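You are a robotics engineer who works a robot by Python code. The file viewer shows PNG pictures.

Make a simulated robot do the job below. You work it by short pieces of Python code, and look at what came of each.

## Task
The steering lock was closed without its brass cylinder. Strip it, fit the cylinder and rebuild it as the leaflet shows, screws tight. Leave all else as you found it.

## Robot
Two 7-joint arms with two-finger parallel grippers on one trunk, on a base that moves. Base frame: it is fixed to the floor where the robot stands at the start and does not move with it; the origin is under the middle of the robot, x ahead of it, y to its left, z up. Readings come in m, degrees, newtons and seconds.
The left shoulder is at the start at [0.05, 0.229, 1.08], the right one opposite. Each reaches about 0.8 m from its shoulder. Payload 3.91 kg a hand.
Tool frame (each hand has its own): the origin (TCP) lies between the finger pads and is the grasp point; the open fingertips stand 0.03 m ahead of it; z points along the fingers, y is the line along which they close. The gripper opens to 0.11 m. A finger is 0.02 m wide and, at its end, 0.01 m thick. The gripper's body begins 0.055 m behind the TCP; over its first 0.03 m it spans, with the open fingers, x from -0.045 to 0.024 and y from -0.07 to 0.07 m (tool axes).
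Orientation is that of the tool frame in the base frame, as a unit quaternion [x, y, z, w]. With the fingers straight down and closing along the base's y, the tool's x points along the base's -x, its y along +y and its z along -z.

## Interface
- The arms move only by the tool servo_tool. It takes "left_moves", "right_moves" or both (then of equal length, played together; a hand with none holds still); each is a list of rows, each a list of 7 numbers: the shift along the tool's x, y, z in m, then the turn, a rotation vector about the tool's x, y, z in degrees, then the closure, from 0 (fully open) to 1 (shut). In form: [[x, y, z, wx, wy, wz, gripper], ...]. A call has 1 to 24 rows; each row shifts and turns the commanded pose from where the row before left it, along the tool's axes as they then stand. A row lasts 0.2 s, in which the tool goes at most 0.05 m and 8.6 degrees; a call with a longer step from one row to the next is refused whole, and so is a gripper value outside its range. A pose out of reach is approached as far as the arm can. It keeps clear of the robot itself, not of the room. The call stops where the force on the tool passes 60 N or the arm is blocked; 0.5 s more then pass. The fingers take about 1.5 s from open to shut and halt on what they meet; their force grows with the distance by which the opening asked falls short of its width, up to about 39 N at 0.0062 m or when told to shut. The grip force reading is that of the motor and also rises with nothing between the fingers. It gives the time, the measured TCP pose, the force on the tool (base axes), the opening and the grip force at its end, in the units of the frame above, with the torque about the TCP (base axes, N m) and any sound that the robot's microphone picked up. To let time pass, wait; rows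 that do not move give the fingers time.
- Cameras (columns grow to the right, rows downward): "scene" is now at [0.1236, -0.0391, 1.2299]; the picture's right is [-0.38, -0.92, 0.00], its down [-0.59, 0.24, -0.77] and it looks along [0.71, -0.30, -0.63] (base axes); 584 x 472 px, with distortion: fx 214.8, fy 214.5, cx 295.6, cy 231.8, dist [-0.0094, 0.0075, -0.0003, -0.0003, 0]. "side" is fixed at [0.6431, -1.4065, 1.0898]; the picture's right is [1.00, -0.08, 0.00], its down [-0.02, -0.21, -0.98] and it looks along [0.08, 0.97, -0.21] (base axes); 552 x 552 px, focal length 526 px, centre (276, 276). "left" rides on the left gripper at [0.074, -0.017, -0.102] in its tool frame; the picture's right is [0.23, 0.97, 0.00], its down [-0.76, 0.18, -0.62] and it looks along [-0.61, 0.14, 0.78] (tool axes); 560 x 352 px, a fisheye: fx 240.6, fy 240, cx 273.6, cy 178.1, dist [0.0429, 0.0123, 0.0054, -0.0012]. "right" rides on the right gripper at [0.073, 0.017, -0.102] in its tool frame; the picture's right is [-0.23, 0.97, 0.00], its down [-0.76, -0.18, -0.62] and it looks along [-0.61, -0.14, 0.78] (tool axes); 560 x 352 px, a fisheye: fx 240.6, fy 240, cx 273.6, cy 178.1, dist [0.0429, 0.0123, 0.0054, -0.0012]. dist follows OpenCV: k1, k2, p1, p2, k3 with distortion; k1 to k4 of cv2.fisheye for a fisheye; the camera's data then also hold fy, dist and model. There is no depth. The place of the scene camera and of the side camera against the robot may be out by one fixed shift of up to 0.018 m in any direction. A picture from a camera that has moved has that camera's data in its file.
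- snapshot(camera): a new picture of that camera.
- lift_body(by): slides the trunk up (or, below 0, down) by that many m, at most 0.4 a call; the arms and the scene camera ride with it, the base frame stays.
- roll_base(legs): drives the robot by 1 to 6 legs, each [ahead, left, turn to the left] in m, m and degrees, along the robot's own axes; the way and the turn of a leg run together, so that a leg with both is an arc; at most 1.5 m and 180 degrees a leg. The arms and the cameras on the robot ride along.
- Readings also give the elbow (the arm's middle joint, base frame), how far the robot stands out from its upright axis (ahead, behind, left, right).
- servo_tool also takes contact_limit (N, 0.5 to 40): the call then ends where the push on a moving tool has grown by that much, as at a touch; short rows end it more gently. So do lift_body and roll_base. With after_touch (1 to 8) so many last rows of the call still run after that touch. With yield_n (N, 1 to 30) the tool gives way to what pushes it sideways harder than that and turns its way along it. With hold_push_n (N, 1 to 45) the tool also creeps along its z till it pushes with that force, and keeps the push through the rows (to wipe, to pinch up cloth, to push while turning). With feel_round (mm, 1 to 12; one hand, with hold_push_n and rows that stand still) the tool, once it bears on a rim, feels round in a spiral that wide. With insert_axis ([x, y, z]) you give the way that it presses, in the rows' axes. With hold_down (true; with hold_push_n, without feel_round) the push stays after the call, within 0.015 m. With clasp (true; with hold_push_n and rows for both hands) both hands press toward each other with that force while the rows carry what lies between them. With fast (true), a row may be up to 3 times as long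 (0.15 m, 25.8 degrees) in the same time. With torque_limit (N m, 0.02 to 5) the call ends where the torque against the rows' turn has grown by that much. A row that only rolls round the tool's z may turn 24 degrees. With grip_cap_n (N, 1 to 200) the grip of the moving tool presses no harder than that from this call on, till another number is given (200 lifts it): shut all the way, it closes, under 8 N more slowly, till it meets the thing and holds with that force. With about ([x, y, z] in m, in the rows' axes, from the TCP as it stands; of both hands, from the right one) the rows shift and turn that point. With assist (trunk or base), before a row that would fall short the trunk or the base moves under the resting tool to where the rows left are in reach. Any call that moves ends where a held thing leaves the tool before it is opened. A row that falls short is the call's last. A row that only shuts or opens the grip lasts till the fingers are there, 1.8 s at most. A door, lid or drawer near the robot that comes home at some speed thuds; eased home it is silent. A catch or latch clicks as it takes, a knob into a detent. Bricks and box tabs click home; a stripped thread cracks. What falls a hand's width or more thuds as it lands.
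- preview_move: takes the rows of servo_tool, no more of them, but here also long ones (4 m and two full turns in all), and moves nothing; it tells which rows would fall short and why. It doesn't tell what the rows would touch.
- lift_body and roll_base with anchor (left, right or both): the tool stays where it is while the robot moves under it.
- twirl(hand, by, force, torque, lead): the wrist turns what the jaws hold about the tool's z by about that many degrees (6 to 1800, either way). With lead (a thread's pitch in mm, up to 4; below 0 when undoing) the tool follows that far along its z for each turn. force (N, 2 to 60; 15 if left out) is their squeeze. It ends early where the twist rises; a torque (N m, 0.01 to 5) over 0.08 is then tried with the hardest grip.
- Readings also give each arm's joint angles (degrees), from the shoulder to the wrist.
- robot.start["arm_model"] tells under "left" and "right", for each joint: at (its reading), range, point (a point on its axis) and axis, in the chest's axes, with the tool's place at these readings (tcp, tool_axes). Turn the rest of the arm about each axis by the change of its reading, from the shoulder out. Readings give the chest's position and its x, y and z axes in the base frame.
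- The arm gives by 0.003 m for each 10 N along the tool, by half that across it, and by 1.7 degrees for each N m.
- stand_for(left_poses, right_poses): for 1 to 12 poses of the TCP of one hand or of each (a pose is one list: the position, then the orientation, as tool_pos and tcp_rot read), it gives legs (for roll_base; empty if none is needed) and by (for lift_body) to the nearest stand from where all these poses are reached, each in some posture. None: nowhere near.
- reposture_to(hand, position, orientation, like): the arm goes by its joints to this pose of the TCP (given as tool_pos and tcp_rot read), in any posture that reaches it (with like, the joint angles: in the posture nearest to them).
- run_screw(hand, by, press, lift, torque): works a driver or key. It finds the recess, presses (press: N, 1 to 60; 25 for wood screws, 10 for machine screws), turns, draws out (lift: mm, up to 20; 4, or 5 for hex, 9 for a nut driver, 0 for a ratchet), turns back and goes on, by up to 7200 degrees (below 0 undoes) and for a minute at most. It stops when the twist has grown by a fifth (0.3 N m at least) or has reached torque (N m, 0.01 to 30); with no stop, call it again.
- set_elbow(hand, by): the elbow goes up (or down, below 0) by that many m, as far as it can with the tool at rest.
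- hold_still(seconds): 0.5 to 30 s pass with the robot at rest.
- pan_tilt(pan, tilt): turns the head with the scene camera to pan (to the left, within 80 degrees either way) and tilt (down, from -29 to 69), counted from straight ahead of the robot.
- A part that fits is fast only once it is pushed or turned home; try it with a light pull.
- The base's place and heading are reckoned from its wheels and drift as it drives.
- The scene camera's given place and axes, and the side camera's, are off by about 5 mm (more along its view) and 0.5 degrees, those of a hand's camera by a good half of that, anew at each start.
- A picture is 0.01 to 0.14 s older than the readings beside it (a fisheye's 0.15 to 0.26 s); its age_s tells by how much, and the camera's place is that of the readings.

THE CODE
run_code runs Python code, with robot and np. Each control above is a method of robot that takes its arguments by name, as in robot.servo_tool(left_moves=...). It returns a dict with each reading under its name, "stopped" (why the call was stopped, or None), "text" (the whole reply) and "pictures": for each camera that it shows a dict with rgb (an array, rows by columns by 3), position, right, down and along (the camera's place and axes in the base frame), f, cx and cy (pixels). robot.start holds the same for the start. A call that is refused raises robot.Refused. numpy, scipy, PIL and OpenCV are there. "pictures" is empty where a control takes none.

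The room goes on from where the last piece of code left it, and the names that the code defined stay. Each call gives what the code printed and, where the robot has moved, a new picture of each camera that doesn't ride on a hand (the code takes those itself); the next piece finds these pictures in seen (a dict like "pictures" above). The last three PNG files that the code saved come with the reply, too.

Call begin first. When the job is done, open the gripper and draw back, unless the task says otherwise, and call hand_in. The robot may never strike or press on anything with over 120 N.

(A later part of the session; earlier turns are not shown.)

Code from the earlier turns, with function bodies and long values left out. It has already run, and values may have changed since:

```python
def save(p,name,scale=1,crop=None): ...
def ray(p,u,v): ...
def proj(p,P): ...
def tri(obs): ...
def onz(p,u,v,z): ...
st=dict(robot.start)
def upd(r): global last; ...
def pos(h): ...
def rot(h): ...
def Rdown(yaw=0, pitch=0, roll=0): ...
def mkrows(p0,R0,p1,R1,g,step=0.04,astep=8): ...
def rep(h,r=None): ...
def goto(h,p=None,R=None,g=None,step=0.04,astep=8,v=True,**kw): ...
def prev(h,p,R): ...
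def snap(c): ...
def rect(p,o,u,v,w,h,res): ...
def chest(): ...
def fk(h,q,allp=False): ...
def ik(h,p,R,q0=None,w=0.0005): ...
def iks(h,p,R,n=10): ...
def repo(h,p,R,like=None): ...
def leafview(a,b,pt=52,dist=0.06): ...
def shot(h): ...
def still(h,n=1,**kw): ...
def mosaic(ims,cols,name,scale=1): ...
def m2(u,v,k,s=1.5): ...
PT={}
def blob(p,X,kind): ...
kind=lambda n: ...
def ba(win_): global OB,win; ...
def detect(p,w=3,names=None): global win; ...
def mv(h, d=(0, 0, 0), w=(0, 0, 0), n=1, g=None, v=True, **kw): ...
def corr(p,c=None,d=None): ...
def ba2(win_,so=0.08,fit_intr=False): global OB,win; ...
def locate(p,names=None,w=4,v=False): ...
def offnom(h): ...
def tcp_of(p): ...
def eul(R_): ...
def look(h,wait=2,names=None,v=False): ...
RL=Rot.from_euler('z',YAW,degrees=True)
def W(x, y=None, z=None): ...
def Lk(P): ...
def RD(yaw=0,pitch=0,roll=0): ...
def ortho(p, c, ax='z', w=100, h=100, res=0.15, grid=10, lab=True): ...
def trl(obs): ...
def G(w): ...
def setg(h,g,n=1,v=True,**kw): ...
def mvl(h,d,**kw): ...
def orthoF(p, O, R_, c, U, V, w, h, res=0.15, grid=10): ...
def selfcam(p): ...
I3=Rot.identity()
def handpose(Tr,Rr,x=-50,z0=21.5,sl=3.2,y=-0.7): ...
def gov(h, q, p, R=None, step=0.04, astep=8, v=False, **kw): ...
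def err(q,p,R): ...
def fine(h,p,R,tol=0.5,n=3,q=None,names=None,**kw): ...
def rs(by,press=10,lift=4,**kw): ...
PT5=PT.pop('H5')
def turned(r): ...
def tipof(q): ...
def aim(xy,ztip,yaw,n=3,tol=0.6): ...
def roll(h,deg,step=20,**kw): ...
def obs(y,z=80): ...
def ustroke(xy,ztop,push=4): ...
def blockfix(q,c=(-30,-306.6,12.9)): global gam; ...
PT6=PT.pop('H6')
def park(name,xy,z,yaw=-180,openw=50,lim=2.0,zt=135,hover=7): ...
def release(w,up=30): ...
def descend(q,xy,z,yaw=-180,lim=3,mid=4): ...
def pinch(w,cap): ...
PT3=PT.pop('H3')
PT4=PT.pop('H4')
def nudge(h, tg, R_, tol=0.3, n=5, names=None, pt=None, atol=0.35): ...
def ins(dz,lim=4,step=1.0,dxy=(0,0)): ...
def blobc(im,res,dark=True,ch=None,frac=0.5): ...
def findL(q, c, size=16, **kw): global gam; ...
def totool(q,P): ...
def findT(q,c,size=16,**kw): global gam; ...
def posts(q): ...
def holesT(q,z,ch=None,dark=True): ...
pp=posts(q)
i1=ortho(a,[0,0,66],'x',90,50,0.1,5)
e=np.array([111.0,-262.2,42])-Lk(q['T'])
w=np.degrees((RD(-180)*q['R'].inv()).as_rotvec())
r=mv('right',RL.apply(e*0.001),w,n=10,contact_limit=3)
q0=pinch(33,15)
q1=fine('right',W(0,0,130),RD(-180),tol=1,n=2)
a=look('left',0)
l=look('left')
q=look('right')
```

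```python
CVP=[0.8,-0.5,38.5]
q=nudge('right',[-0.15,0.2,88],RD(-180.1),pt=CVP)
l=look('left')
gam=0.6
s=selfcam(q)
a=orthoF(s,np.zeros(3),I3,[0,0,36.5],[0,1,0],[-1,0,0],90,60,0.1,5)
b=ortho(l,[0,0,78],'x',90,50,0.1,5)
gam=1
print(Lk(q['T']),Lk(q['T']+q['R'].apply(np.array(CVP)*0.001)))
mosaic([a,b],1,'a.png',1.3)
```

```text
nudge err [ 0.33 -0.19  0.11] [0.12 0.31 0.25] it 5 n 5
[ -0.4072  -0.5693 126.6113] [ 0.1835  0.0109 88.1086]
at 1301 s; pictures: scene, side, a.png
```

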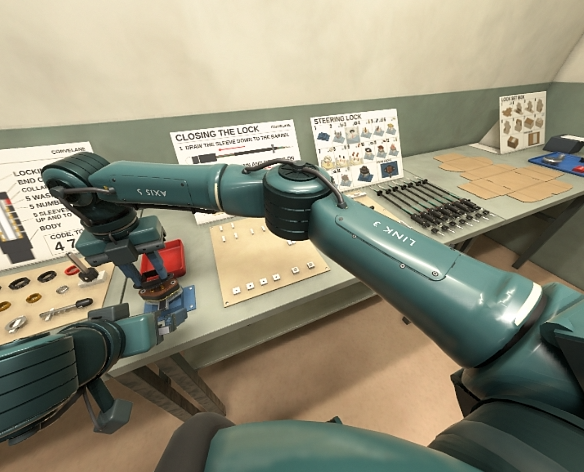

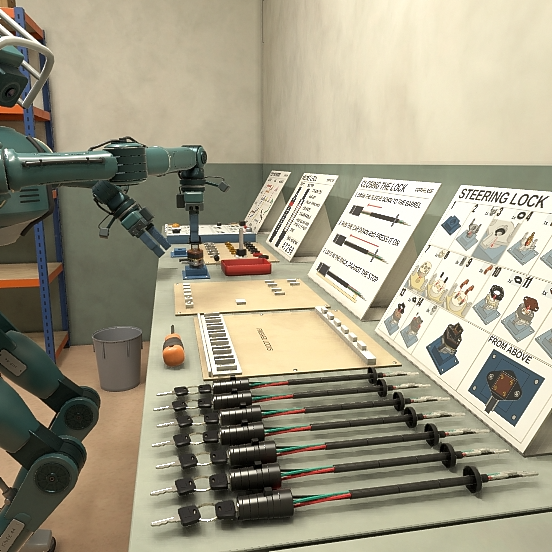

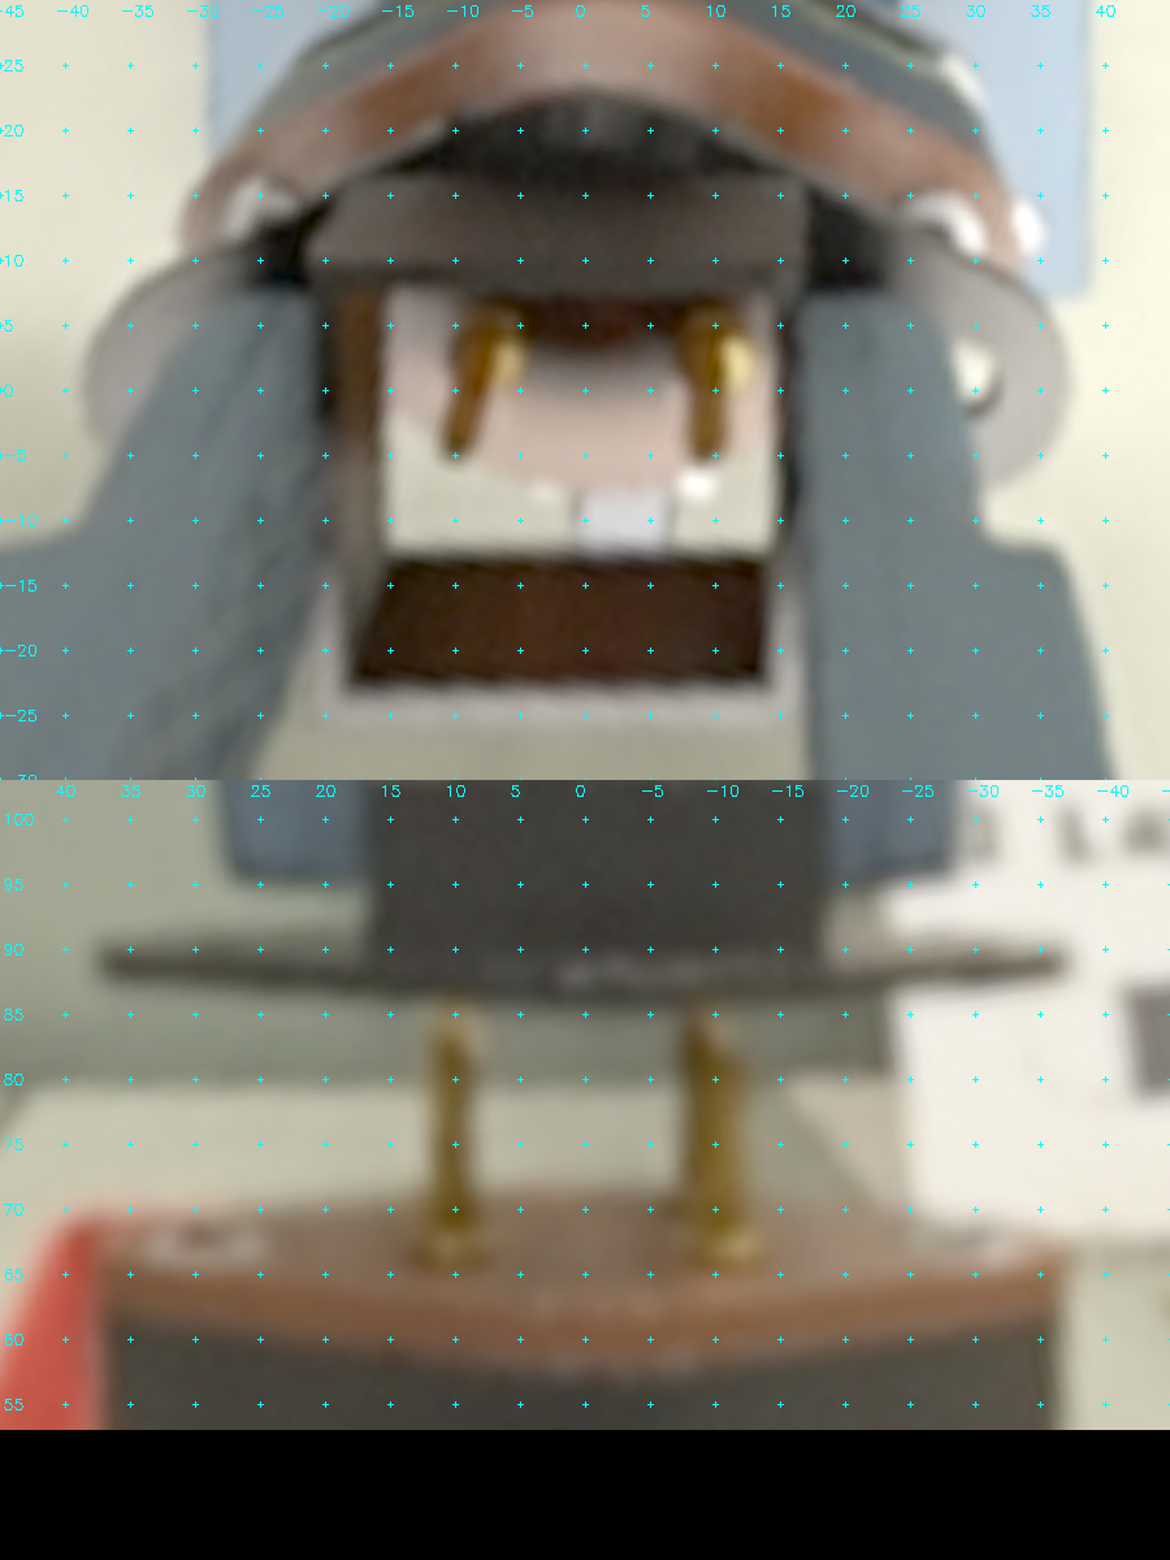

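```python
r,q=ins(-14,lim=2,step=1.5)
print(Lk(q['T']+q['R'].apply(np.array(CVP)*0.001)))
q=nudge('right',[-0.15,0.2,73.5],RD(-180.1),pt=CVP,n=3)
l=look('left')
gam=0.6
s=selfcam(q)
a=orthoF(s,np.zeros(3),I3,[0,0,36.5],[0,1,0],[-1,0,0],90,60,0.1,5)
b=ortho(l,[0,0,78],'x',90,50,0.1,5)
gam=1
print(Lk(q['T']),Lk(q['T']+q['R'].apply(np.array(CVP)*0.001)))
mosaic([a,b],1,'a.png',1.3)
```

```text
ins [ -0.94  -0.19 112.28] [-0.07 -0.24] -173.8 F [-0.1 -0.  -0.2]   []
[-0.3102  0.3452 73.7812]
nudge err [-0.14  0.16  0.32] [0.05 0.25 0.25] it 0 n 4
[ -0.9249  -0.1726 112.3184] [-0.2938  0.3614 73.8157]
at 1305 s; pictures: scene, side, a.png
```

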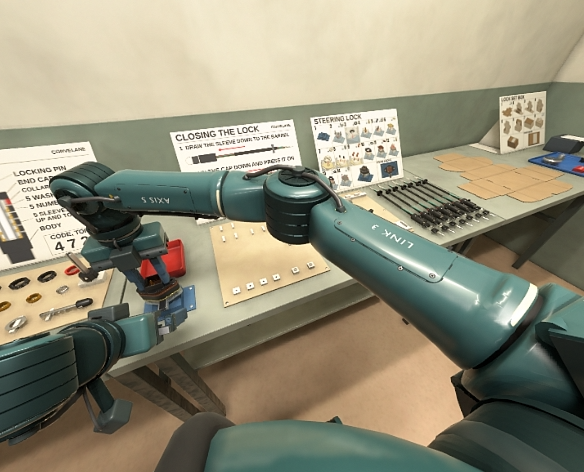

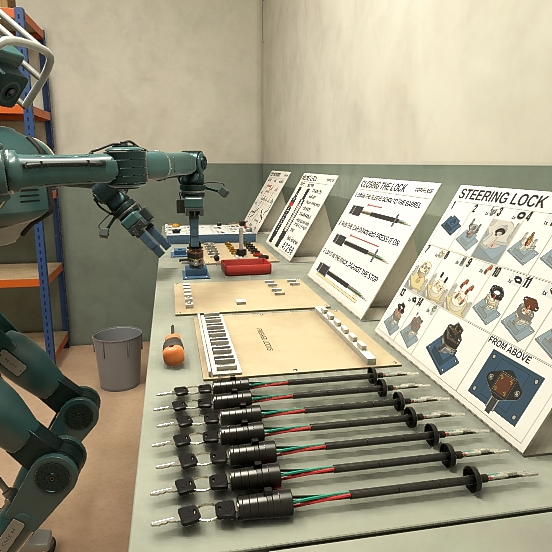

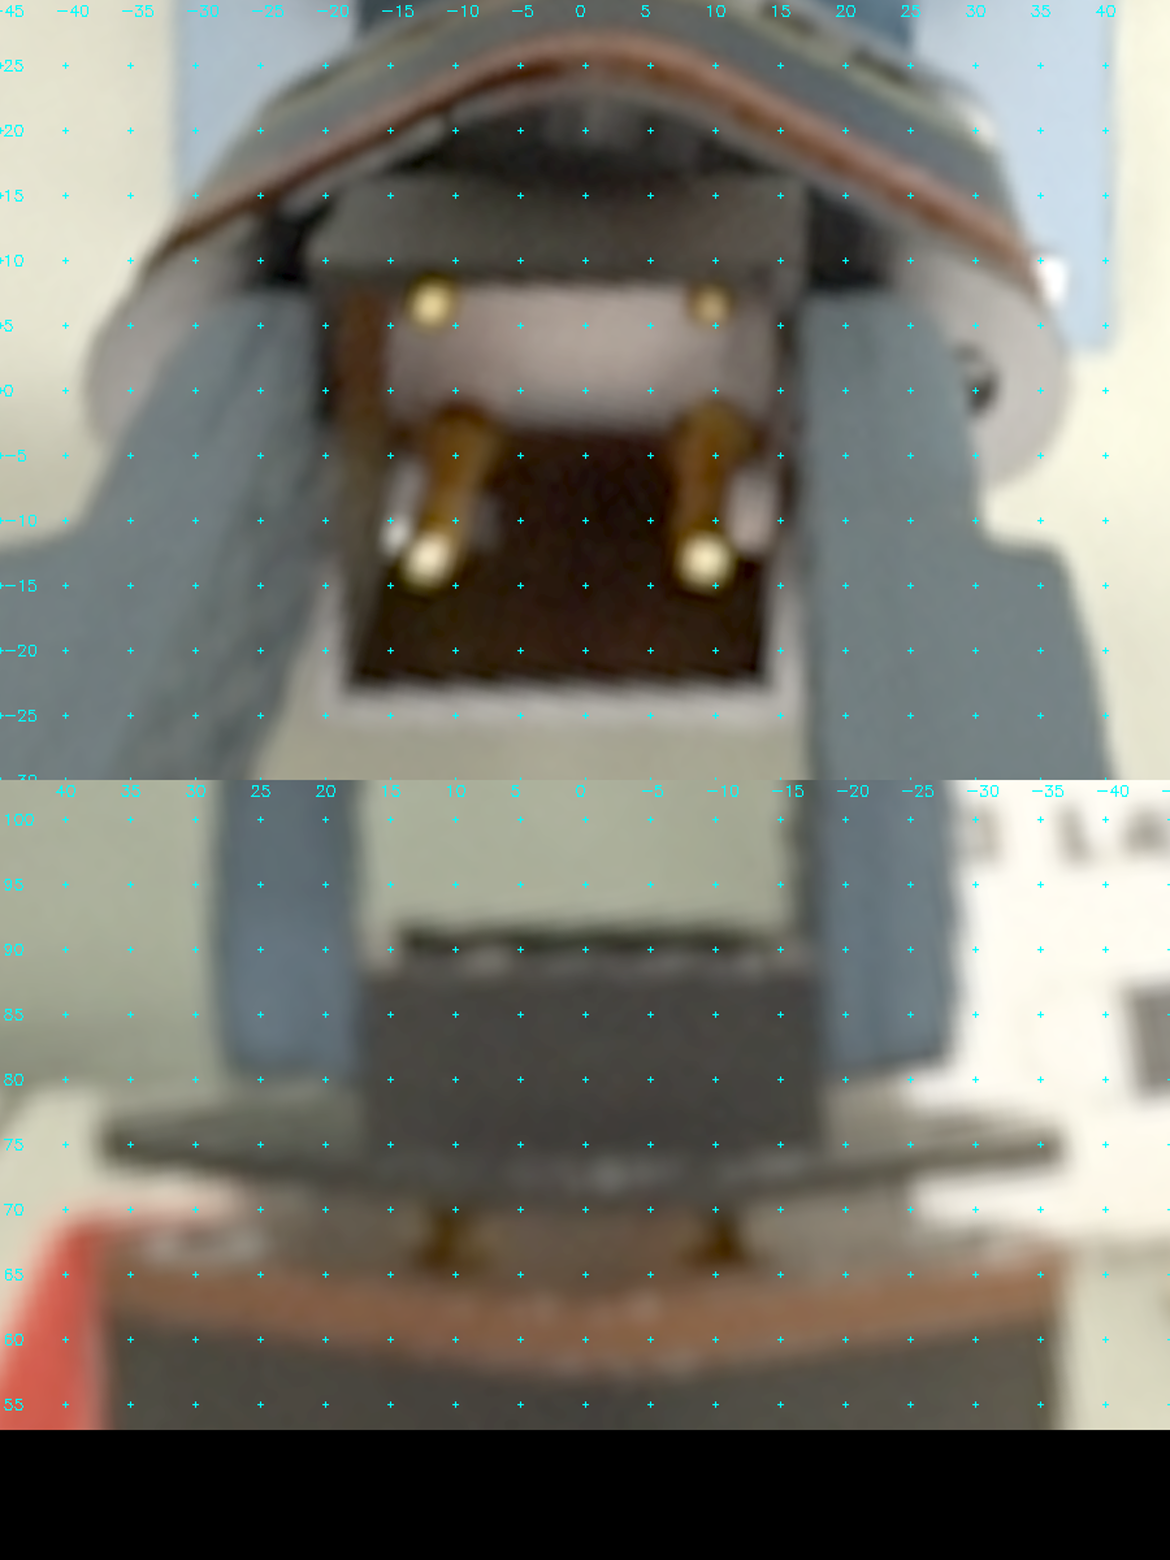

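```python
r,q=ins(-8,lim=2.5,step=0.7)
print(Lk(q['T']+q['R'].apply(np.array(CVP)*0.001)))
l=look('left')
gam=0.6
s=selfcam(q)
a=orthoF(s,np.zeros(3),I3,[0,0,36.5],[0,1,0],[-1,0,0],90,60,0.1,5)
b=ortho(l,[0,0,72],'x',90,50,0.1,5)
gam=1
mosaic([a,b],1,'a.png',1.3)
```

```text
ins [ -1.12  -0.69 106.39] [-0.1  -0.22] -173.85 F [-0.1  0.   0.4] STOP  []
[-0.4788 -0.1414 67.8872]
at 1309 s; pictures: scene, side, a.png
```

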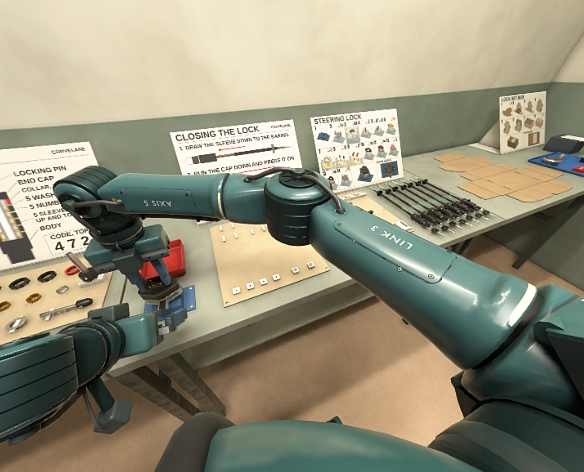

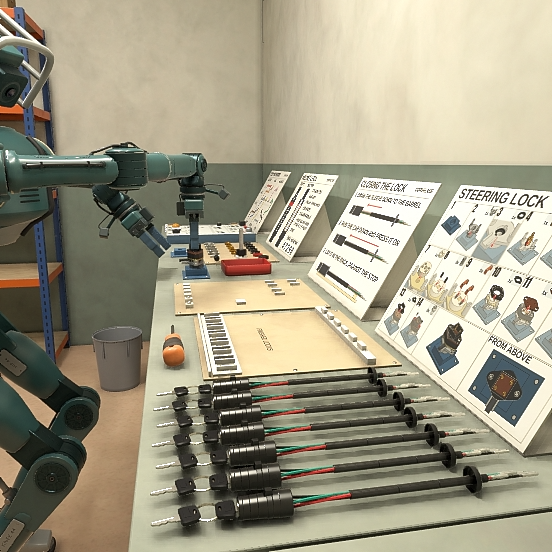

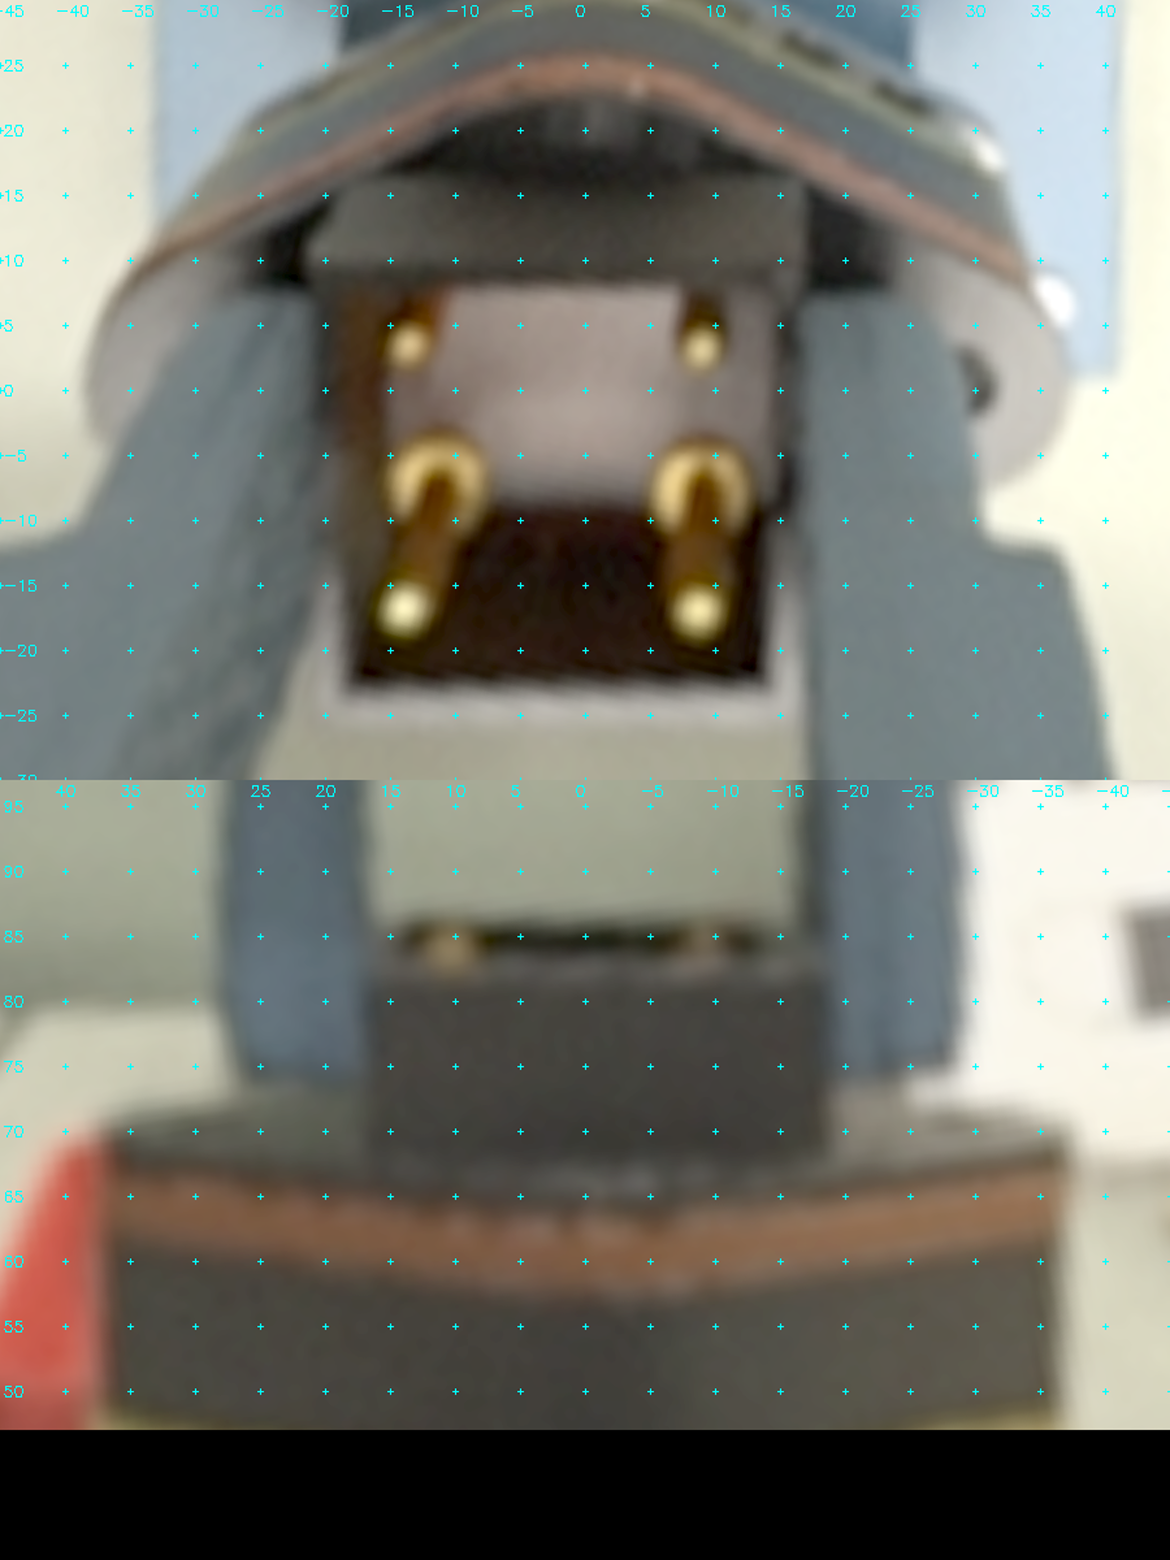

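```python
q=release(46,up=25)
mvl('right',[-25,0,0],n=2,v=False)
setg('right',G(100),2,v=False)
q=look('right'); l=look('left')
print(Lk(q['T']),q['n'])
gam=0.6
a=ortho(q,[0,0,70],'z',90,60,0.1,5)
b=ortho(l,[0,0,72],'x',90,50,0.1,5)
gam=1
for y in (29.4,-29): print(findL(q,[-0.1,y,70],size=9))
mosaic([a,b],1,'a.png',1.3)
```

```text
[-25.6631  -0.7098 131.2009] 5
(array([ 2.22, 29.48, 70.  ]), array([6.1, 9. ]), -0.0)
(array([  3.74, -28.92,  70.  ]), array([5.7, 9. ]), -0.0)
at 1315 s; pictures: scene, side, a.png
```

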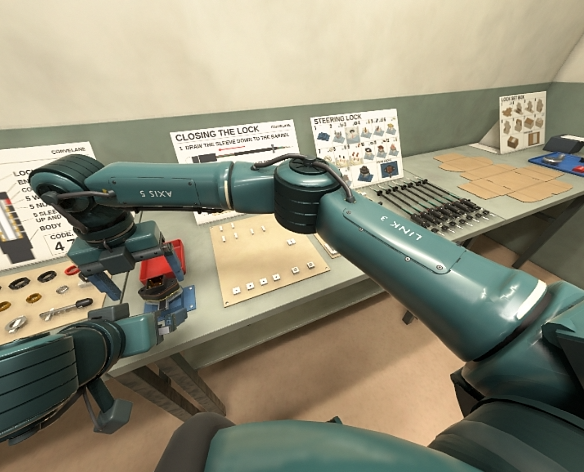

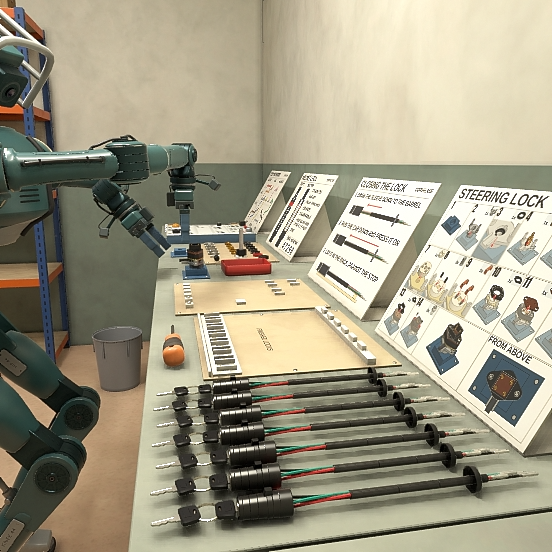

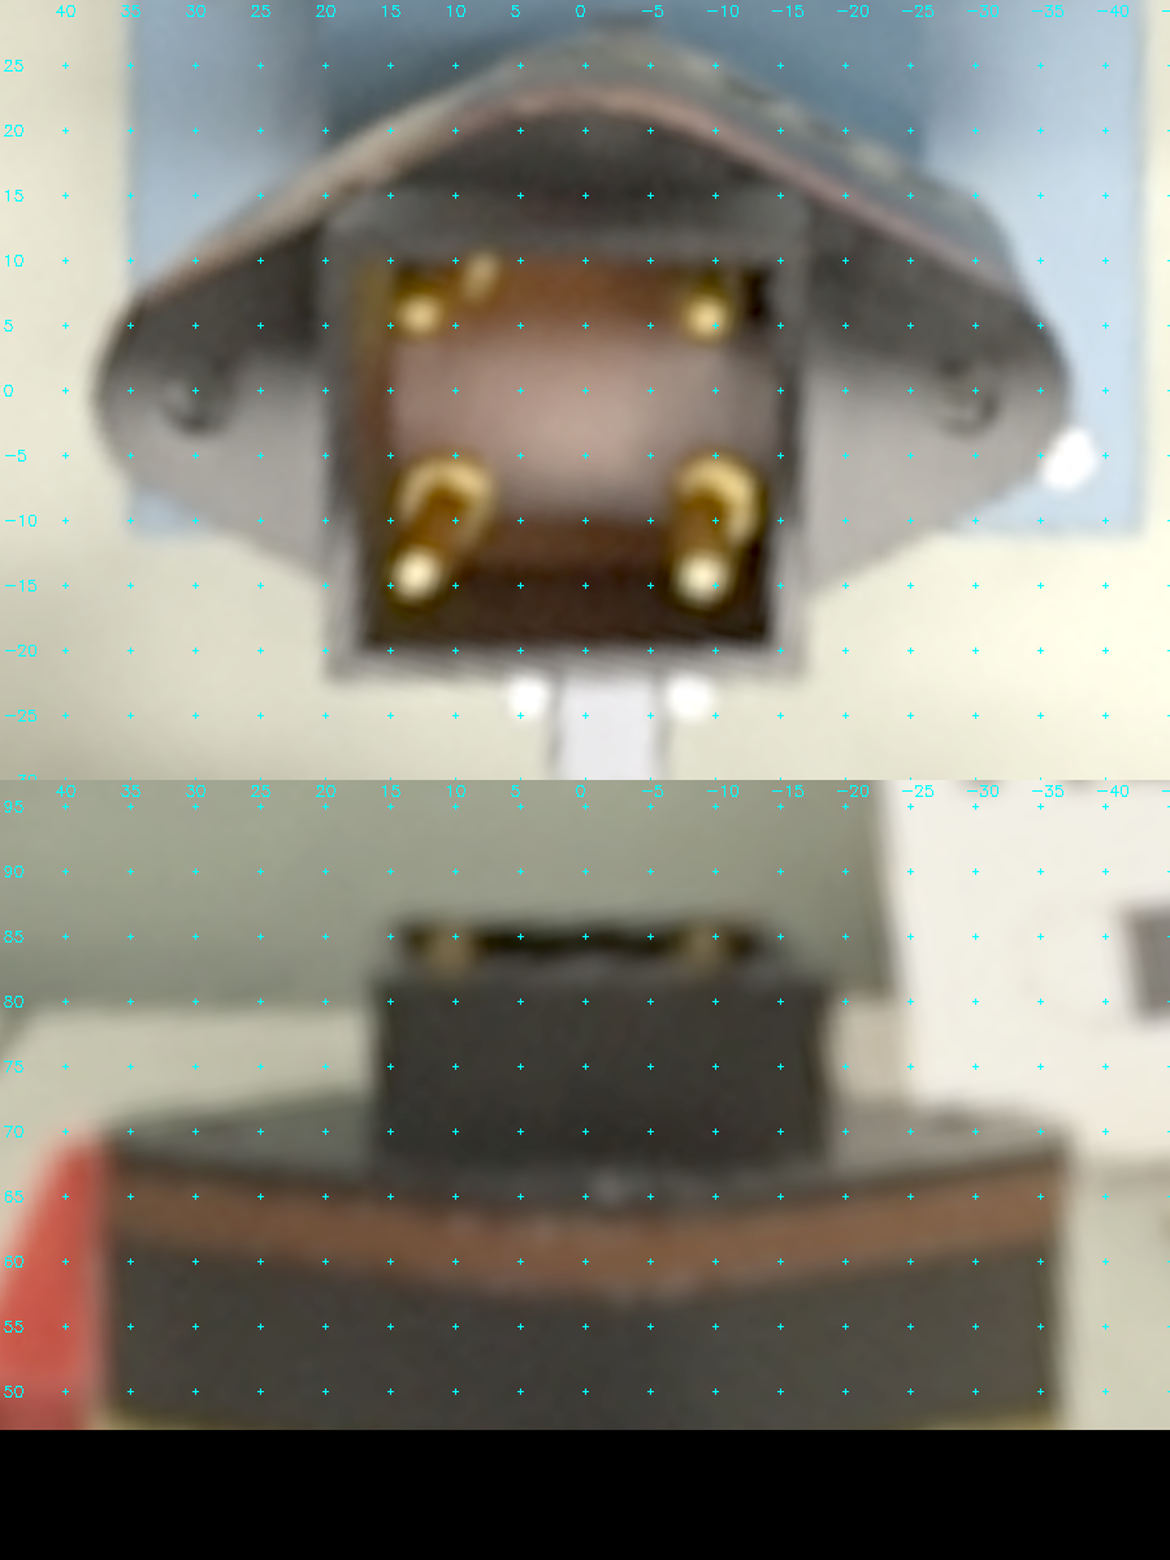

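```python
setg('right',G(20),2,v=False)
goto('right',W(-10,-30,150),RD(-140),step=0.02,v=False)
ims=[]
for y in (29.4,-29):
    goto('right',W(-17,y-66,125),RD(-90),step=0.025,v=False)
    q=look('right'); print(Lk(q['T']).round(1),Lk(q['position']).round(1),q['n'])
    gam=0.5; ims.append(ortho(q,[0,y,70],'z',24,24,0.05,2)); gam=1
mosaic(ims,2,'a.png',1.5); save(q,'b.png',2)
```

```text
[-16.  -37.9 125. ] [ -2.7  36.2 227.7] 4
[-16.5 -95.6 125.5] [ -3.1 -21.4 228.1] 4
at 1324 s; pictures: scene, side, a.png, b.png
```

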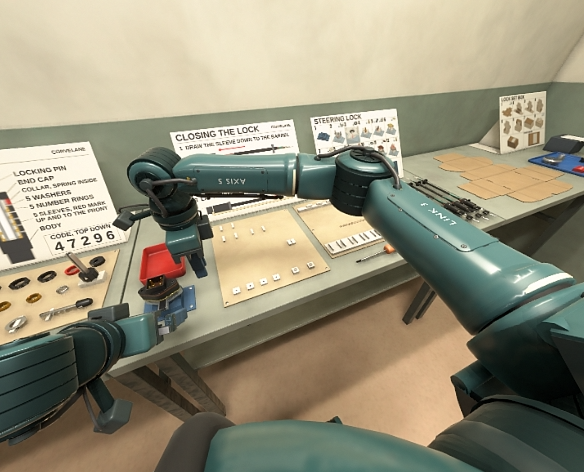

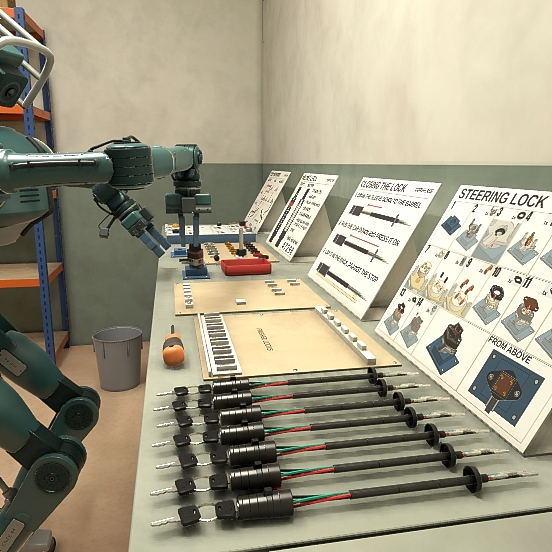

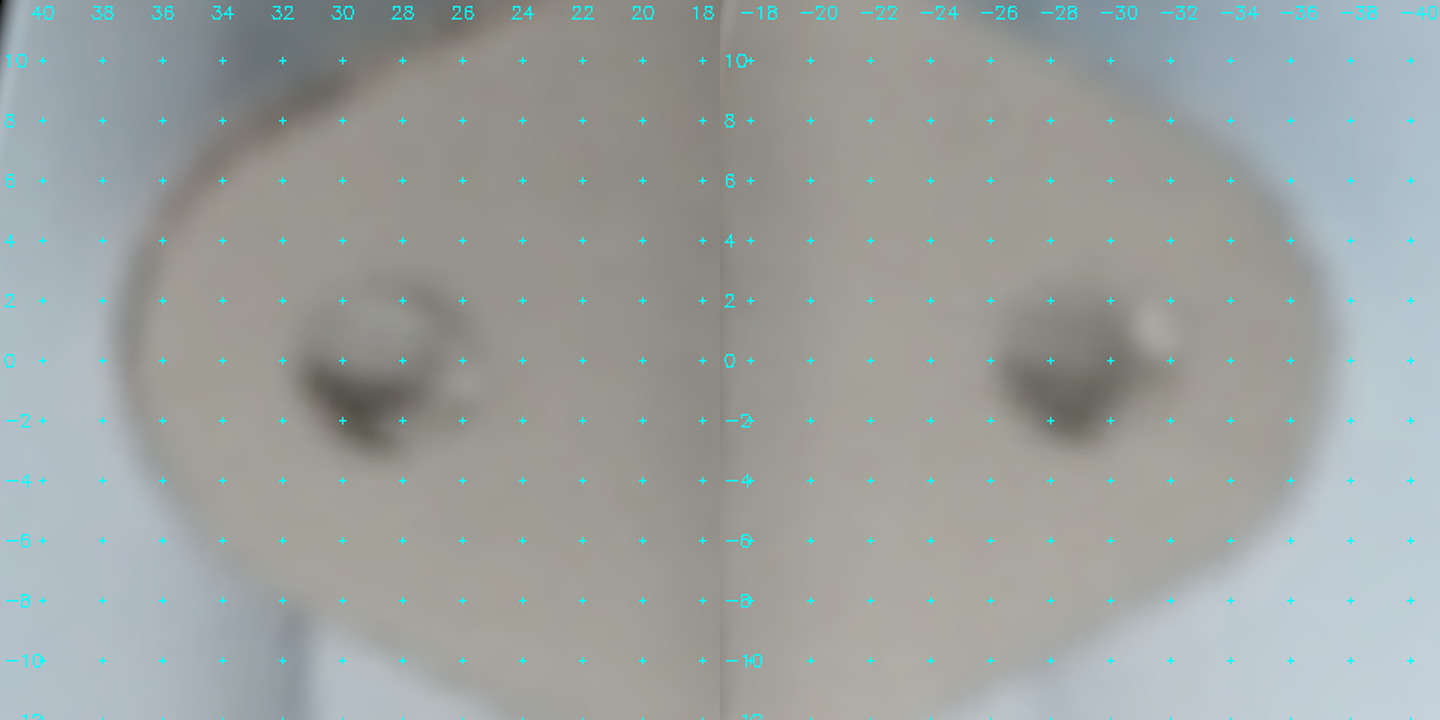

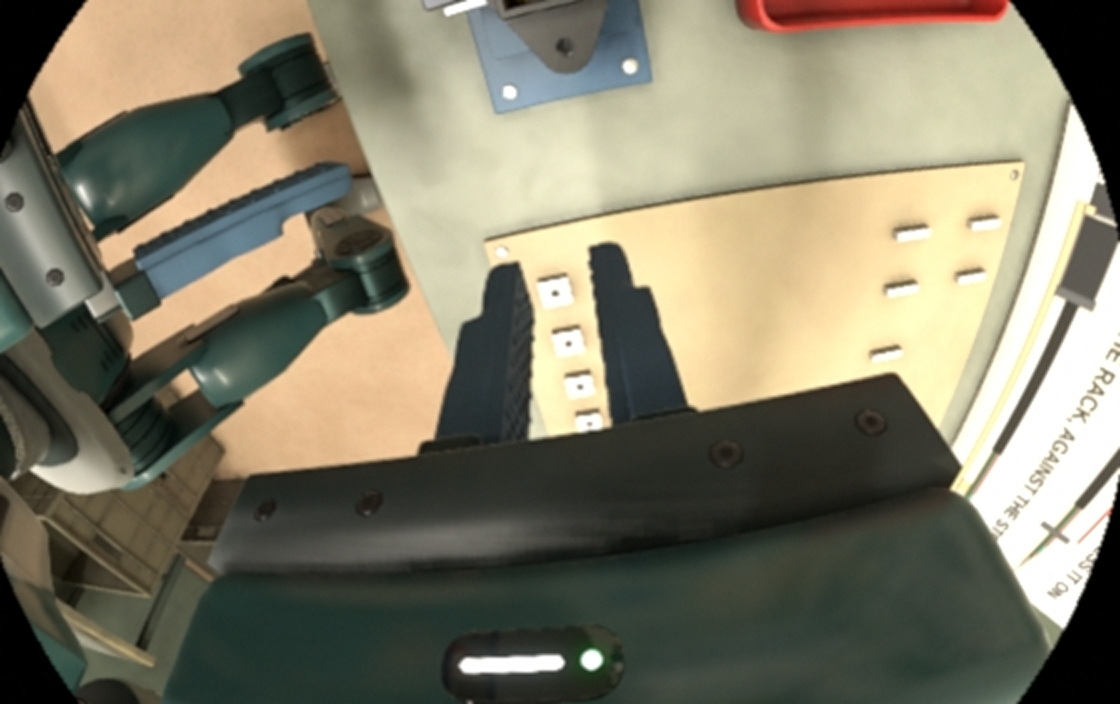

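```python
print(PT3,PT4,PT5,PT6,Lk(PT3),Lk(PT4))
PT['H3']=PT3; PT['H4']=PT4
print([ (n,kind(n)) for n in PT])
goto('right',W(-30,-306.6,110),RD(-90),step=0.04,v=False)
goto('right',W(-30,-306.6,62),RD(-90),step=0.02,v=False)
q=look('right',v=True); print(Lk(q['T']).round(2),q['n'],eul(q['R']),blockfix(q))
a=ortho(q,[-30,-306.6,12.9],'z',40,40,0.08,5); b=ortho(q,[-30,-306.6,15],'y',40,40,0.08,5)
mosaic([a,b],2,'a.png',1.5); save(q,'b.png',2)
```

```text
[ 0.5377 -0.2055  0.8099] [ 0.5413 -0.2395  0.8099] [ 0.5469 -0.2924  0.8129] [ 0.5515 -0.3373  0.813 ] [ -29.9904 -219.1733    9.8556] [ -29.9839 -253.3835    9.8599]
[('FR', 'bolt'), ('FL', 'bolt'), ('BR', 'bolt'), ('BL', 'bolt'), ('H1', 'hole'), ('H2', 'hole'), ('H3', 'hole'), ('H4', 'hole')]
{'H4': [0.0, -0.0]} [ 0.75  0.2  -0.08  0.   -0.01  0.  ]
[ -29.57 -309.48   61.6 ] 1 [  0.057   -0.1562 -83.9457] (array([ -26.9204, -309.7304,   61.6006]), (np.float64(20.5), np.float64(14.100000000000001)))
at 1328 s; pictures: scene, side, a.png, b.png
```

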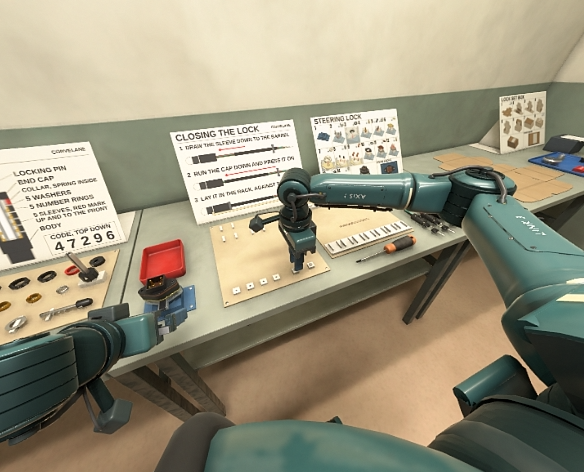

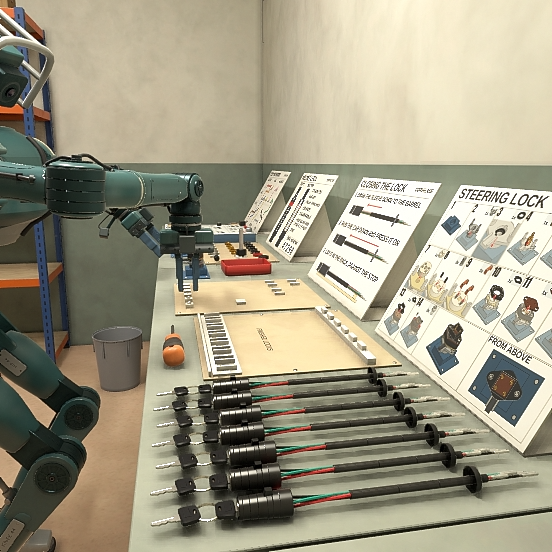

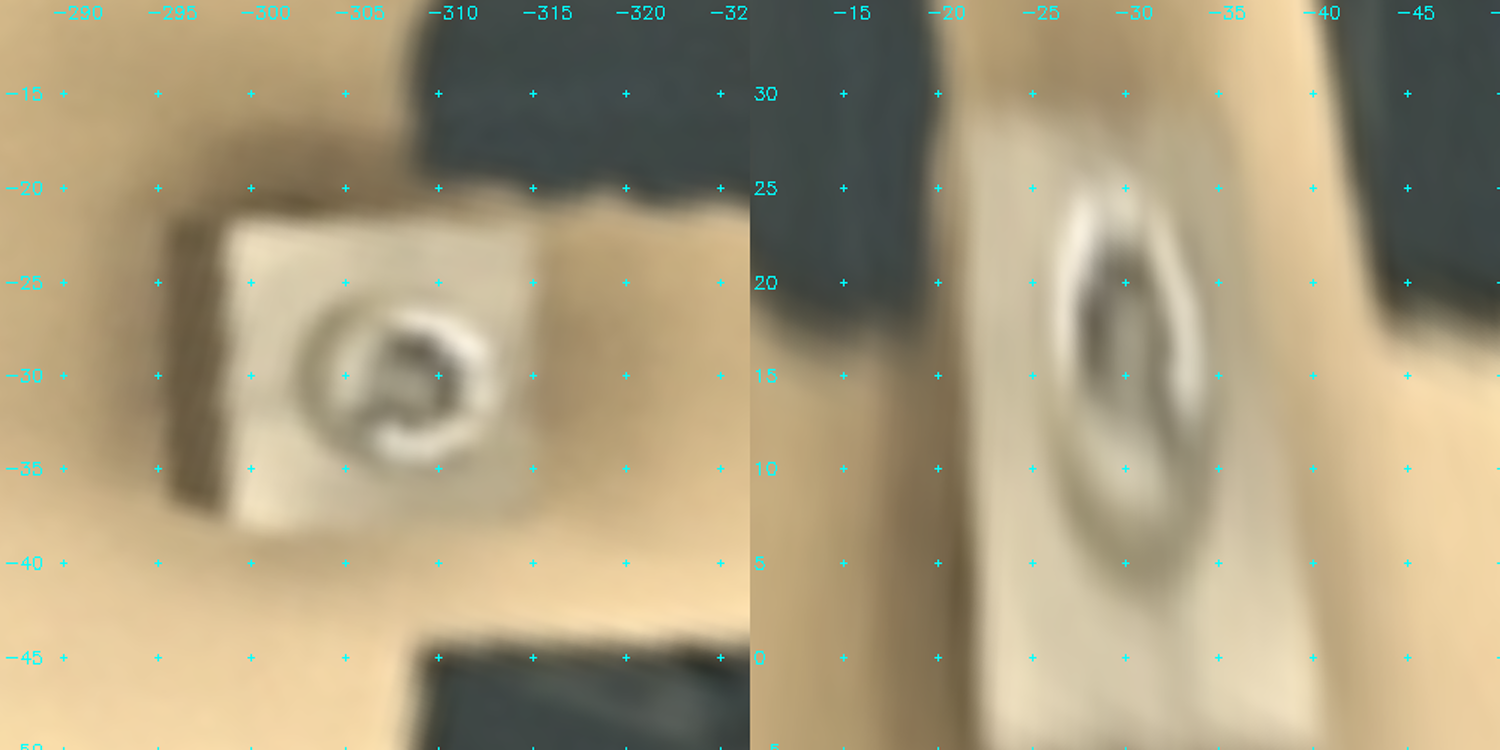

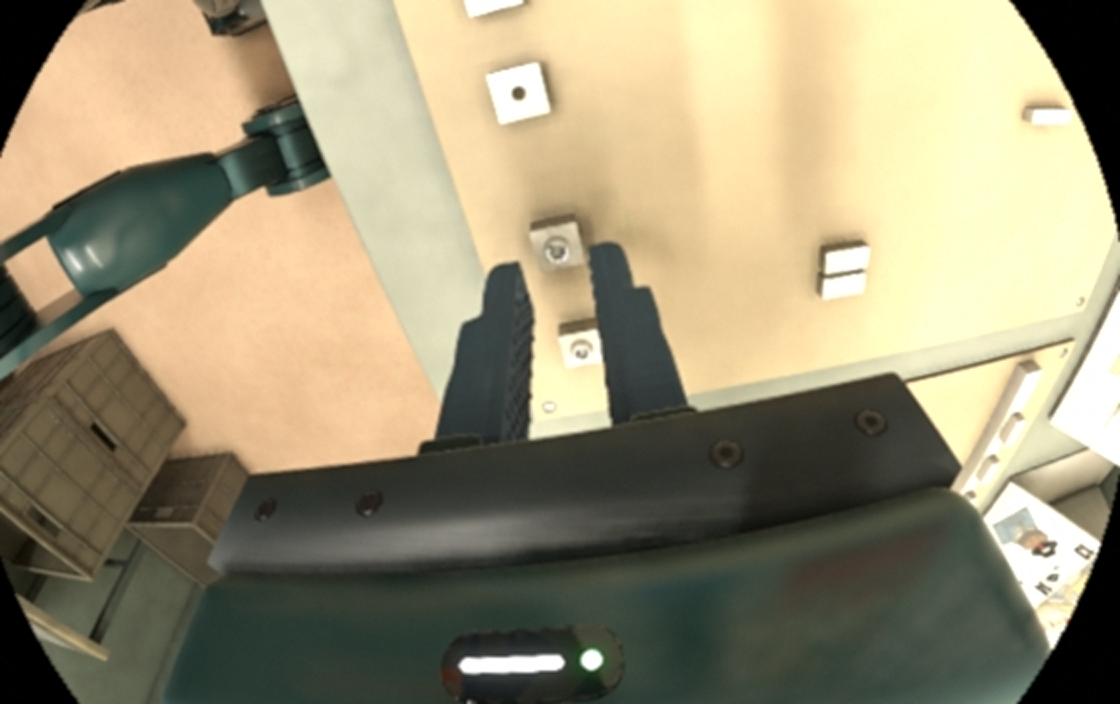

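```python
gov('right',q,W(-29.55,-307.2,51),RD(-90),step=0.005)
q=nudge('right',[-29.55,-307.2,49],RD(-90),tol=0.4,n=3)
r=mvl('right',[0,0,-4.0],n=4,contact_limit=2.5,v=False); q=look('right',3)
print(Lk(q['T']).round(2),r['stopped'],st['right_mean force'])
a=ortho(q,[-30,-306.6,17.9],'z',40,40,0.08,5)
mosaic([a],1,'a.png',1.5)
```

```text
nudge err [-0.31  0.19 -0.08] [-0.07 -0.03 -0.1 ] it 3 n 1
[ -29.8  -306.97   45.05] None [0.35, 0.24, -0.17]
at 1335 s; pictures: scene, side, a.png
```

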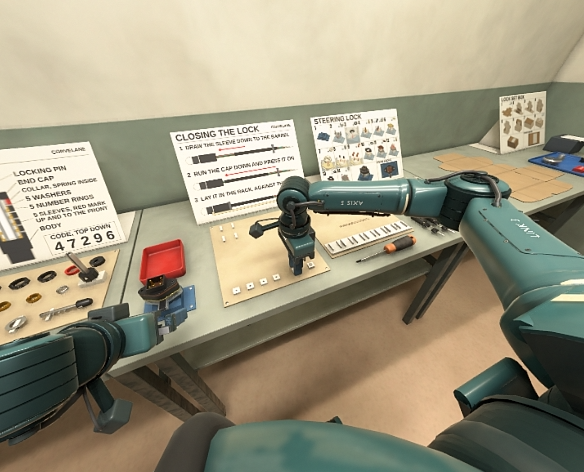

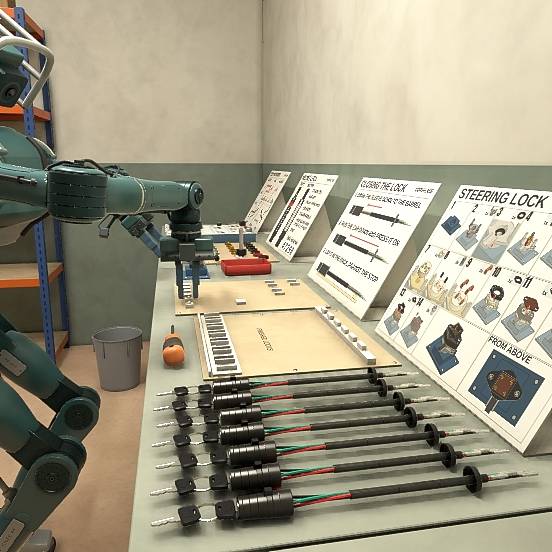

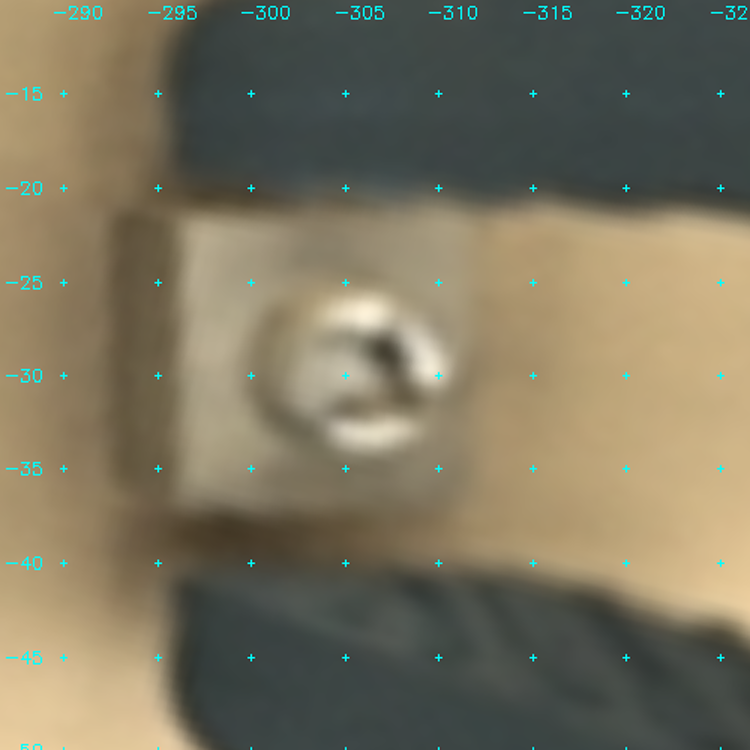

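```python
mvl('right',[0.6,0,2],v=False); mvl('right',[0,0,-2],n=2,v=False)
q=look('right',3); print(Lk(q['T']).round(2),st['right_mean force'])
a=ortho(q,[-30,-306.6,17.9],'z',40,40,0.08,5)
q=pinch(8.5,15)
b=ortho(q,[-30,-306.6,17.9],'z',40,40,0.08,5)
mosaic([a,b],2,'a.png',1.5)
```

```text
[ -29.04 -307.56   44.75] [-0.05, 0.24, -0.26]
pinch [ -29.05 -307.58   44.76] [ -0.02  -0.11 -83.99] 0.0076 13.6 [0.08, 0.0, 0.13]
at 1340 s; pictures: scene, side, a.png
```

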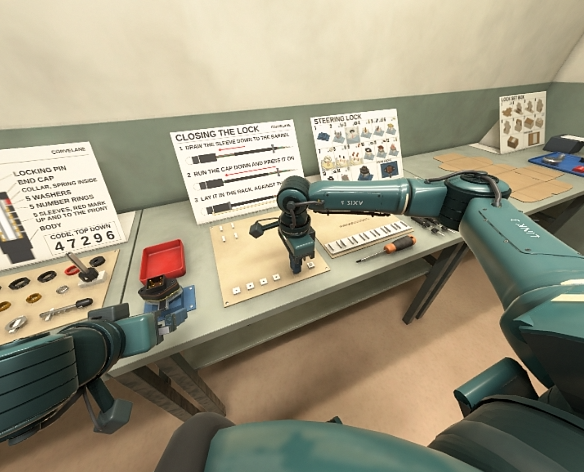

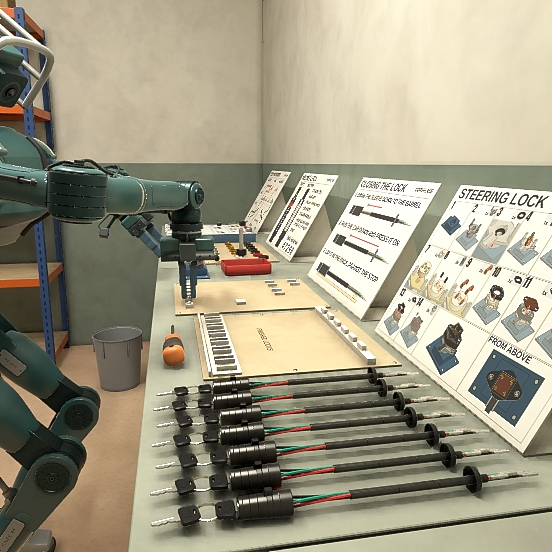

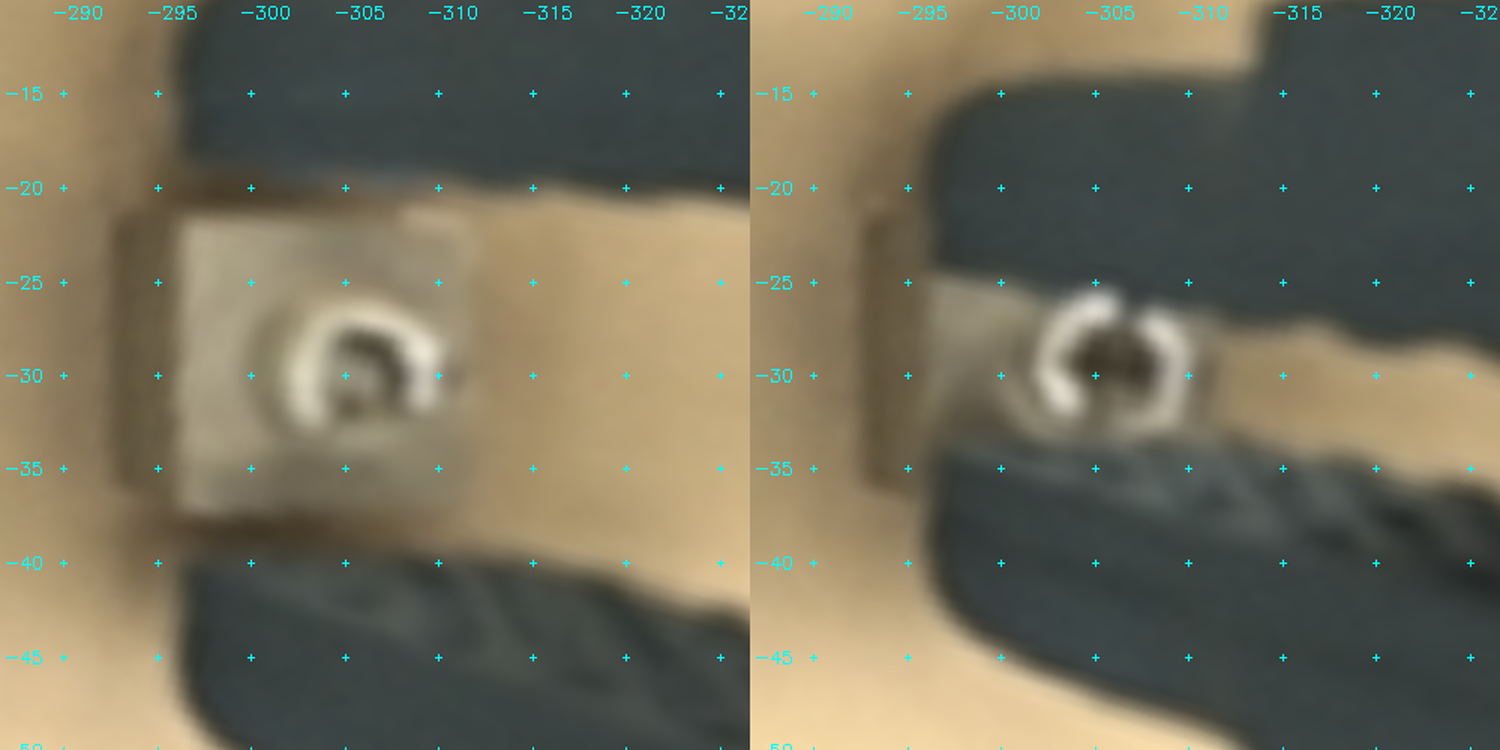

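```python
mvl('right',[0,0,16],n=8,contact_limit=4); 
mvl('right',[0,0,110],n=5,v=False)
goto('right',W(0,-60,150),RD(-90),step=0.035,v=False)
goto('right',W(0.35,28.2,135),RD(-90),step=0.025,v=False)
goto('right',W(0.35,28.2,120),RD(-90),step=0.01,v=False)
q=look('right'); l=look('left'); print(Lk(q['T']).round(2),eul(q['R']).round(2),q['n'],l['n'],st['right_opening'])
s=selfcam(q)
a=orthoF(s,np.zeros(3),I3,[0,0,27],[0,1,0],[-1,0,0],30,30,0.06,2)
b=ortho(l,[0,29,82],'x',30,30,0.06,2)
mosaic([a,b],2,'a.png',1.5); mosaic([l,q],1,'b.png',2)
```

```text
right p [ 0.5471 -0.291   0.8613] e [  0.    0.  -83.9] F [-0.2, -0.5, 0.4] M [0.01, -0.01, -0.01] op 0.0076 gf 14.4 stop None 
[ -0.57  28.51 119.1 ] [  0.09   0.11 -84.32] 3 5 0.0076
at 1348 s; pictures: scene, side, a.png, b.png
```

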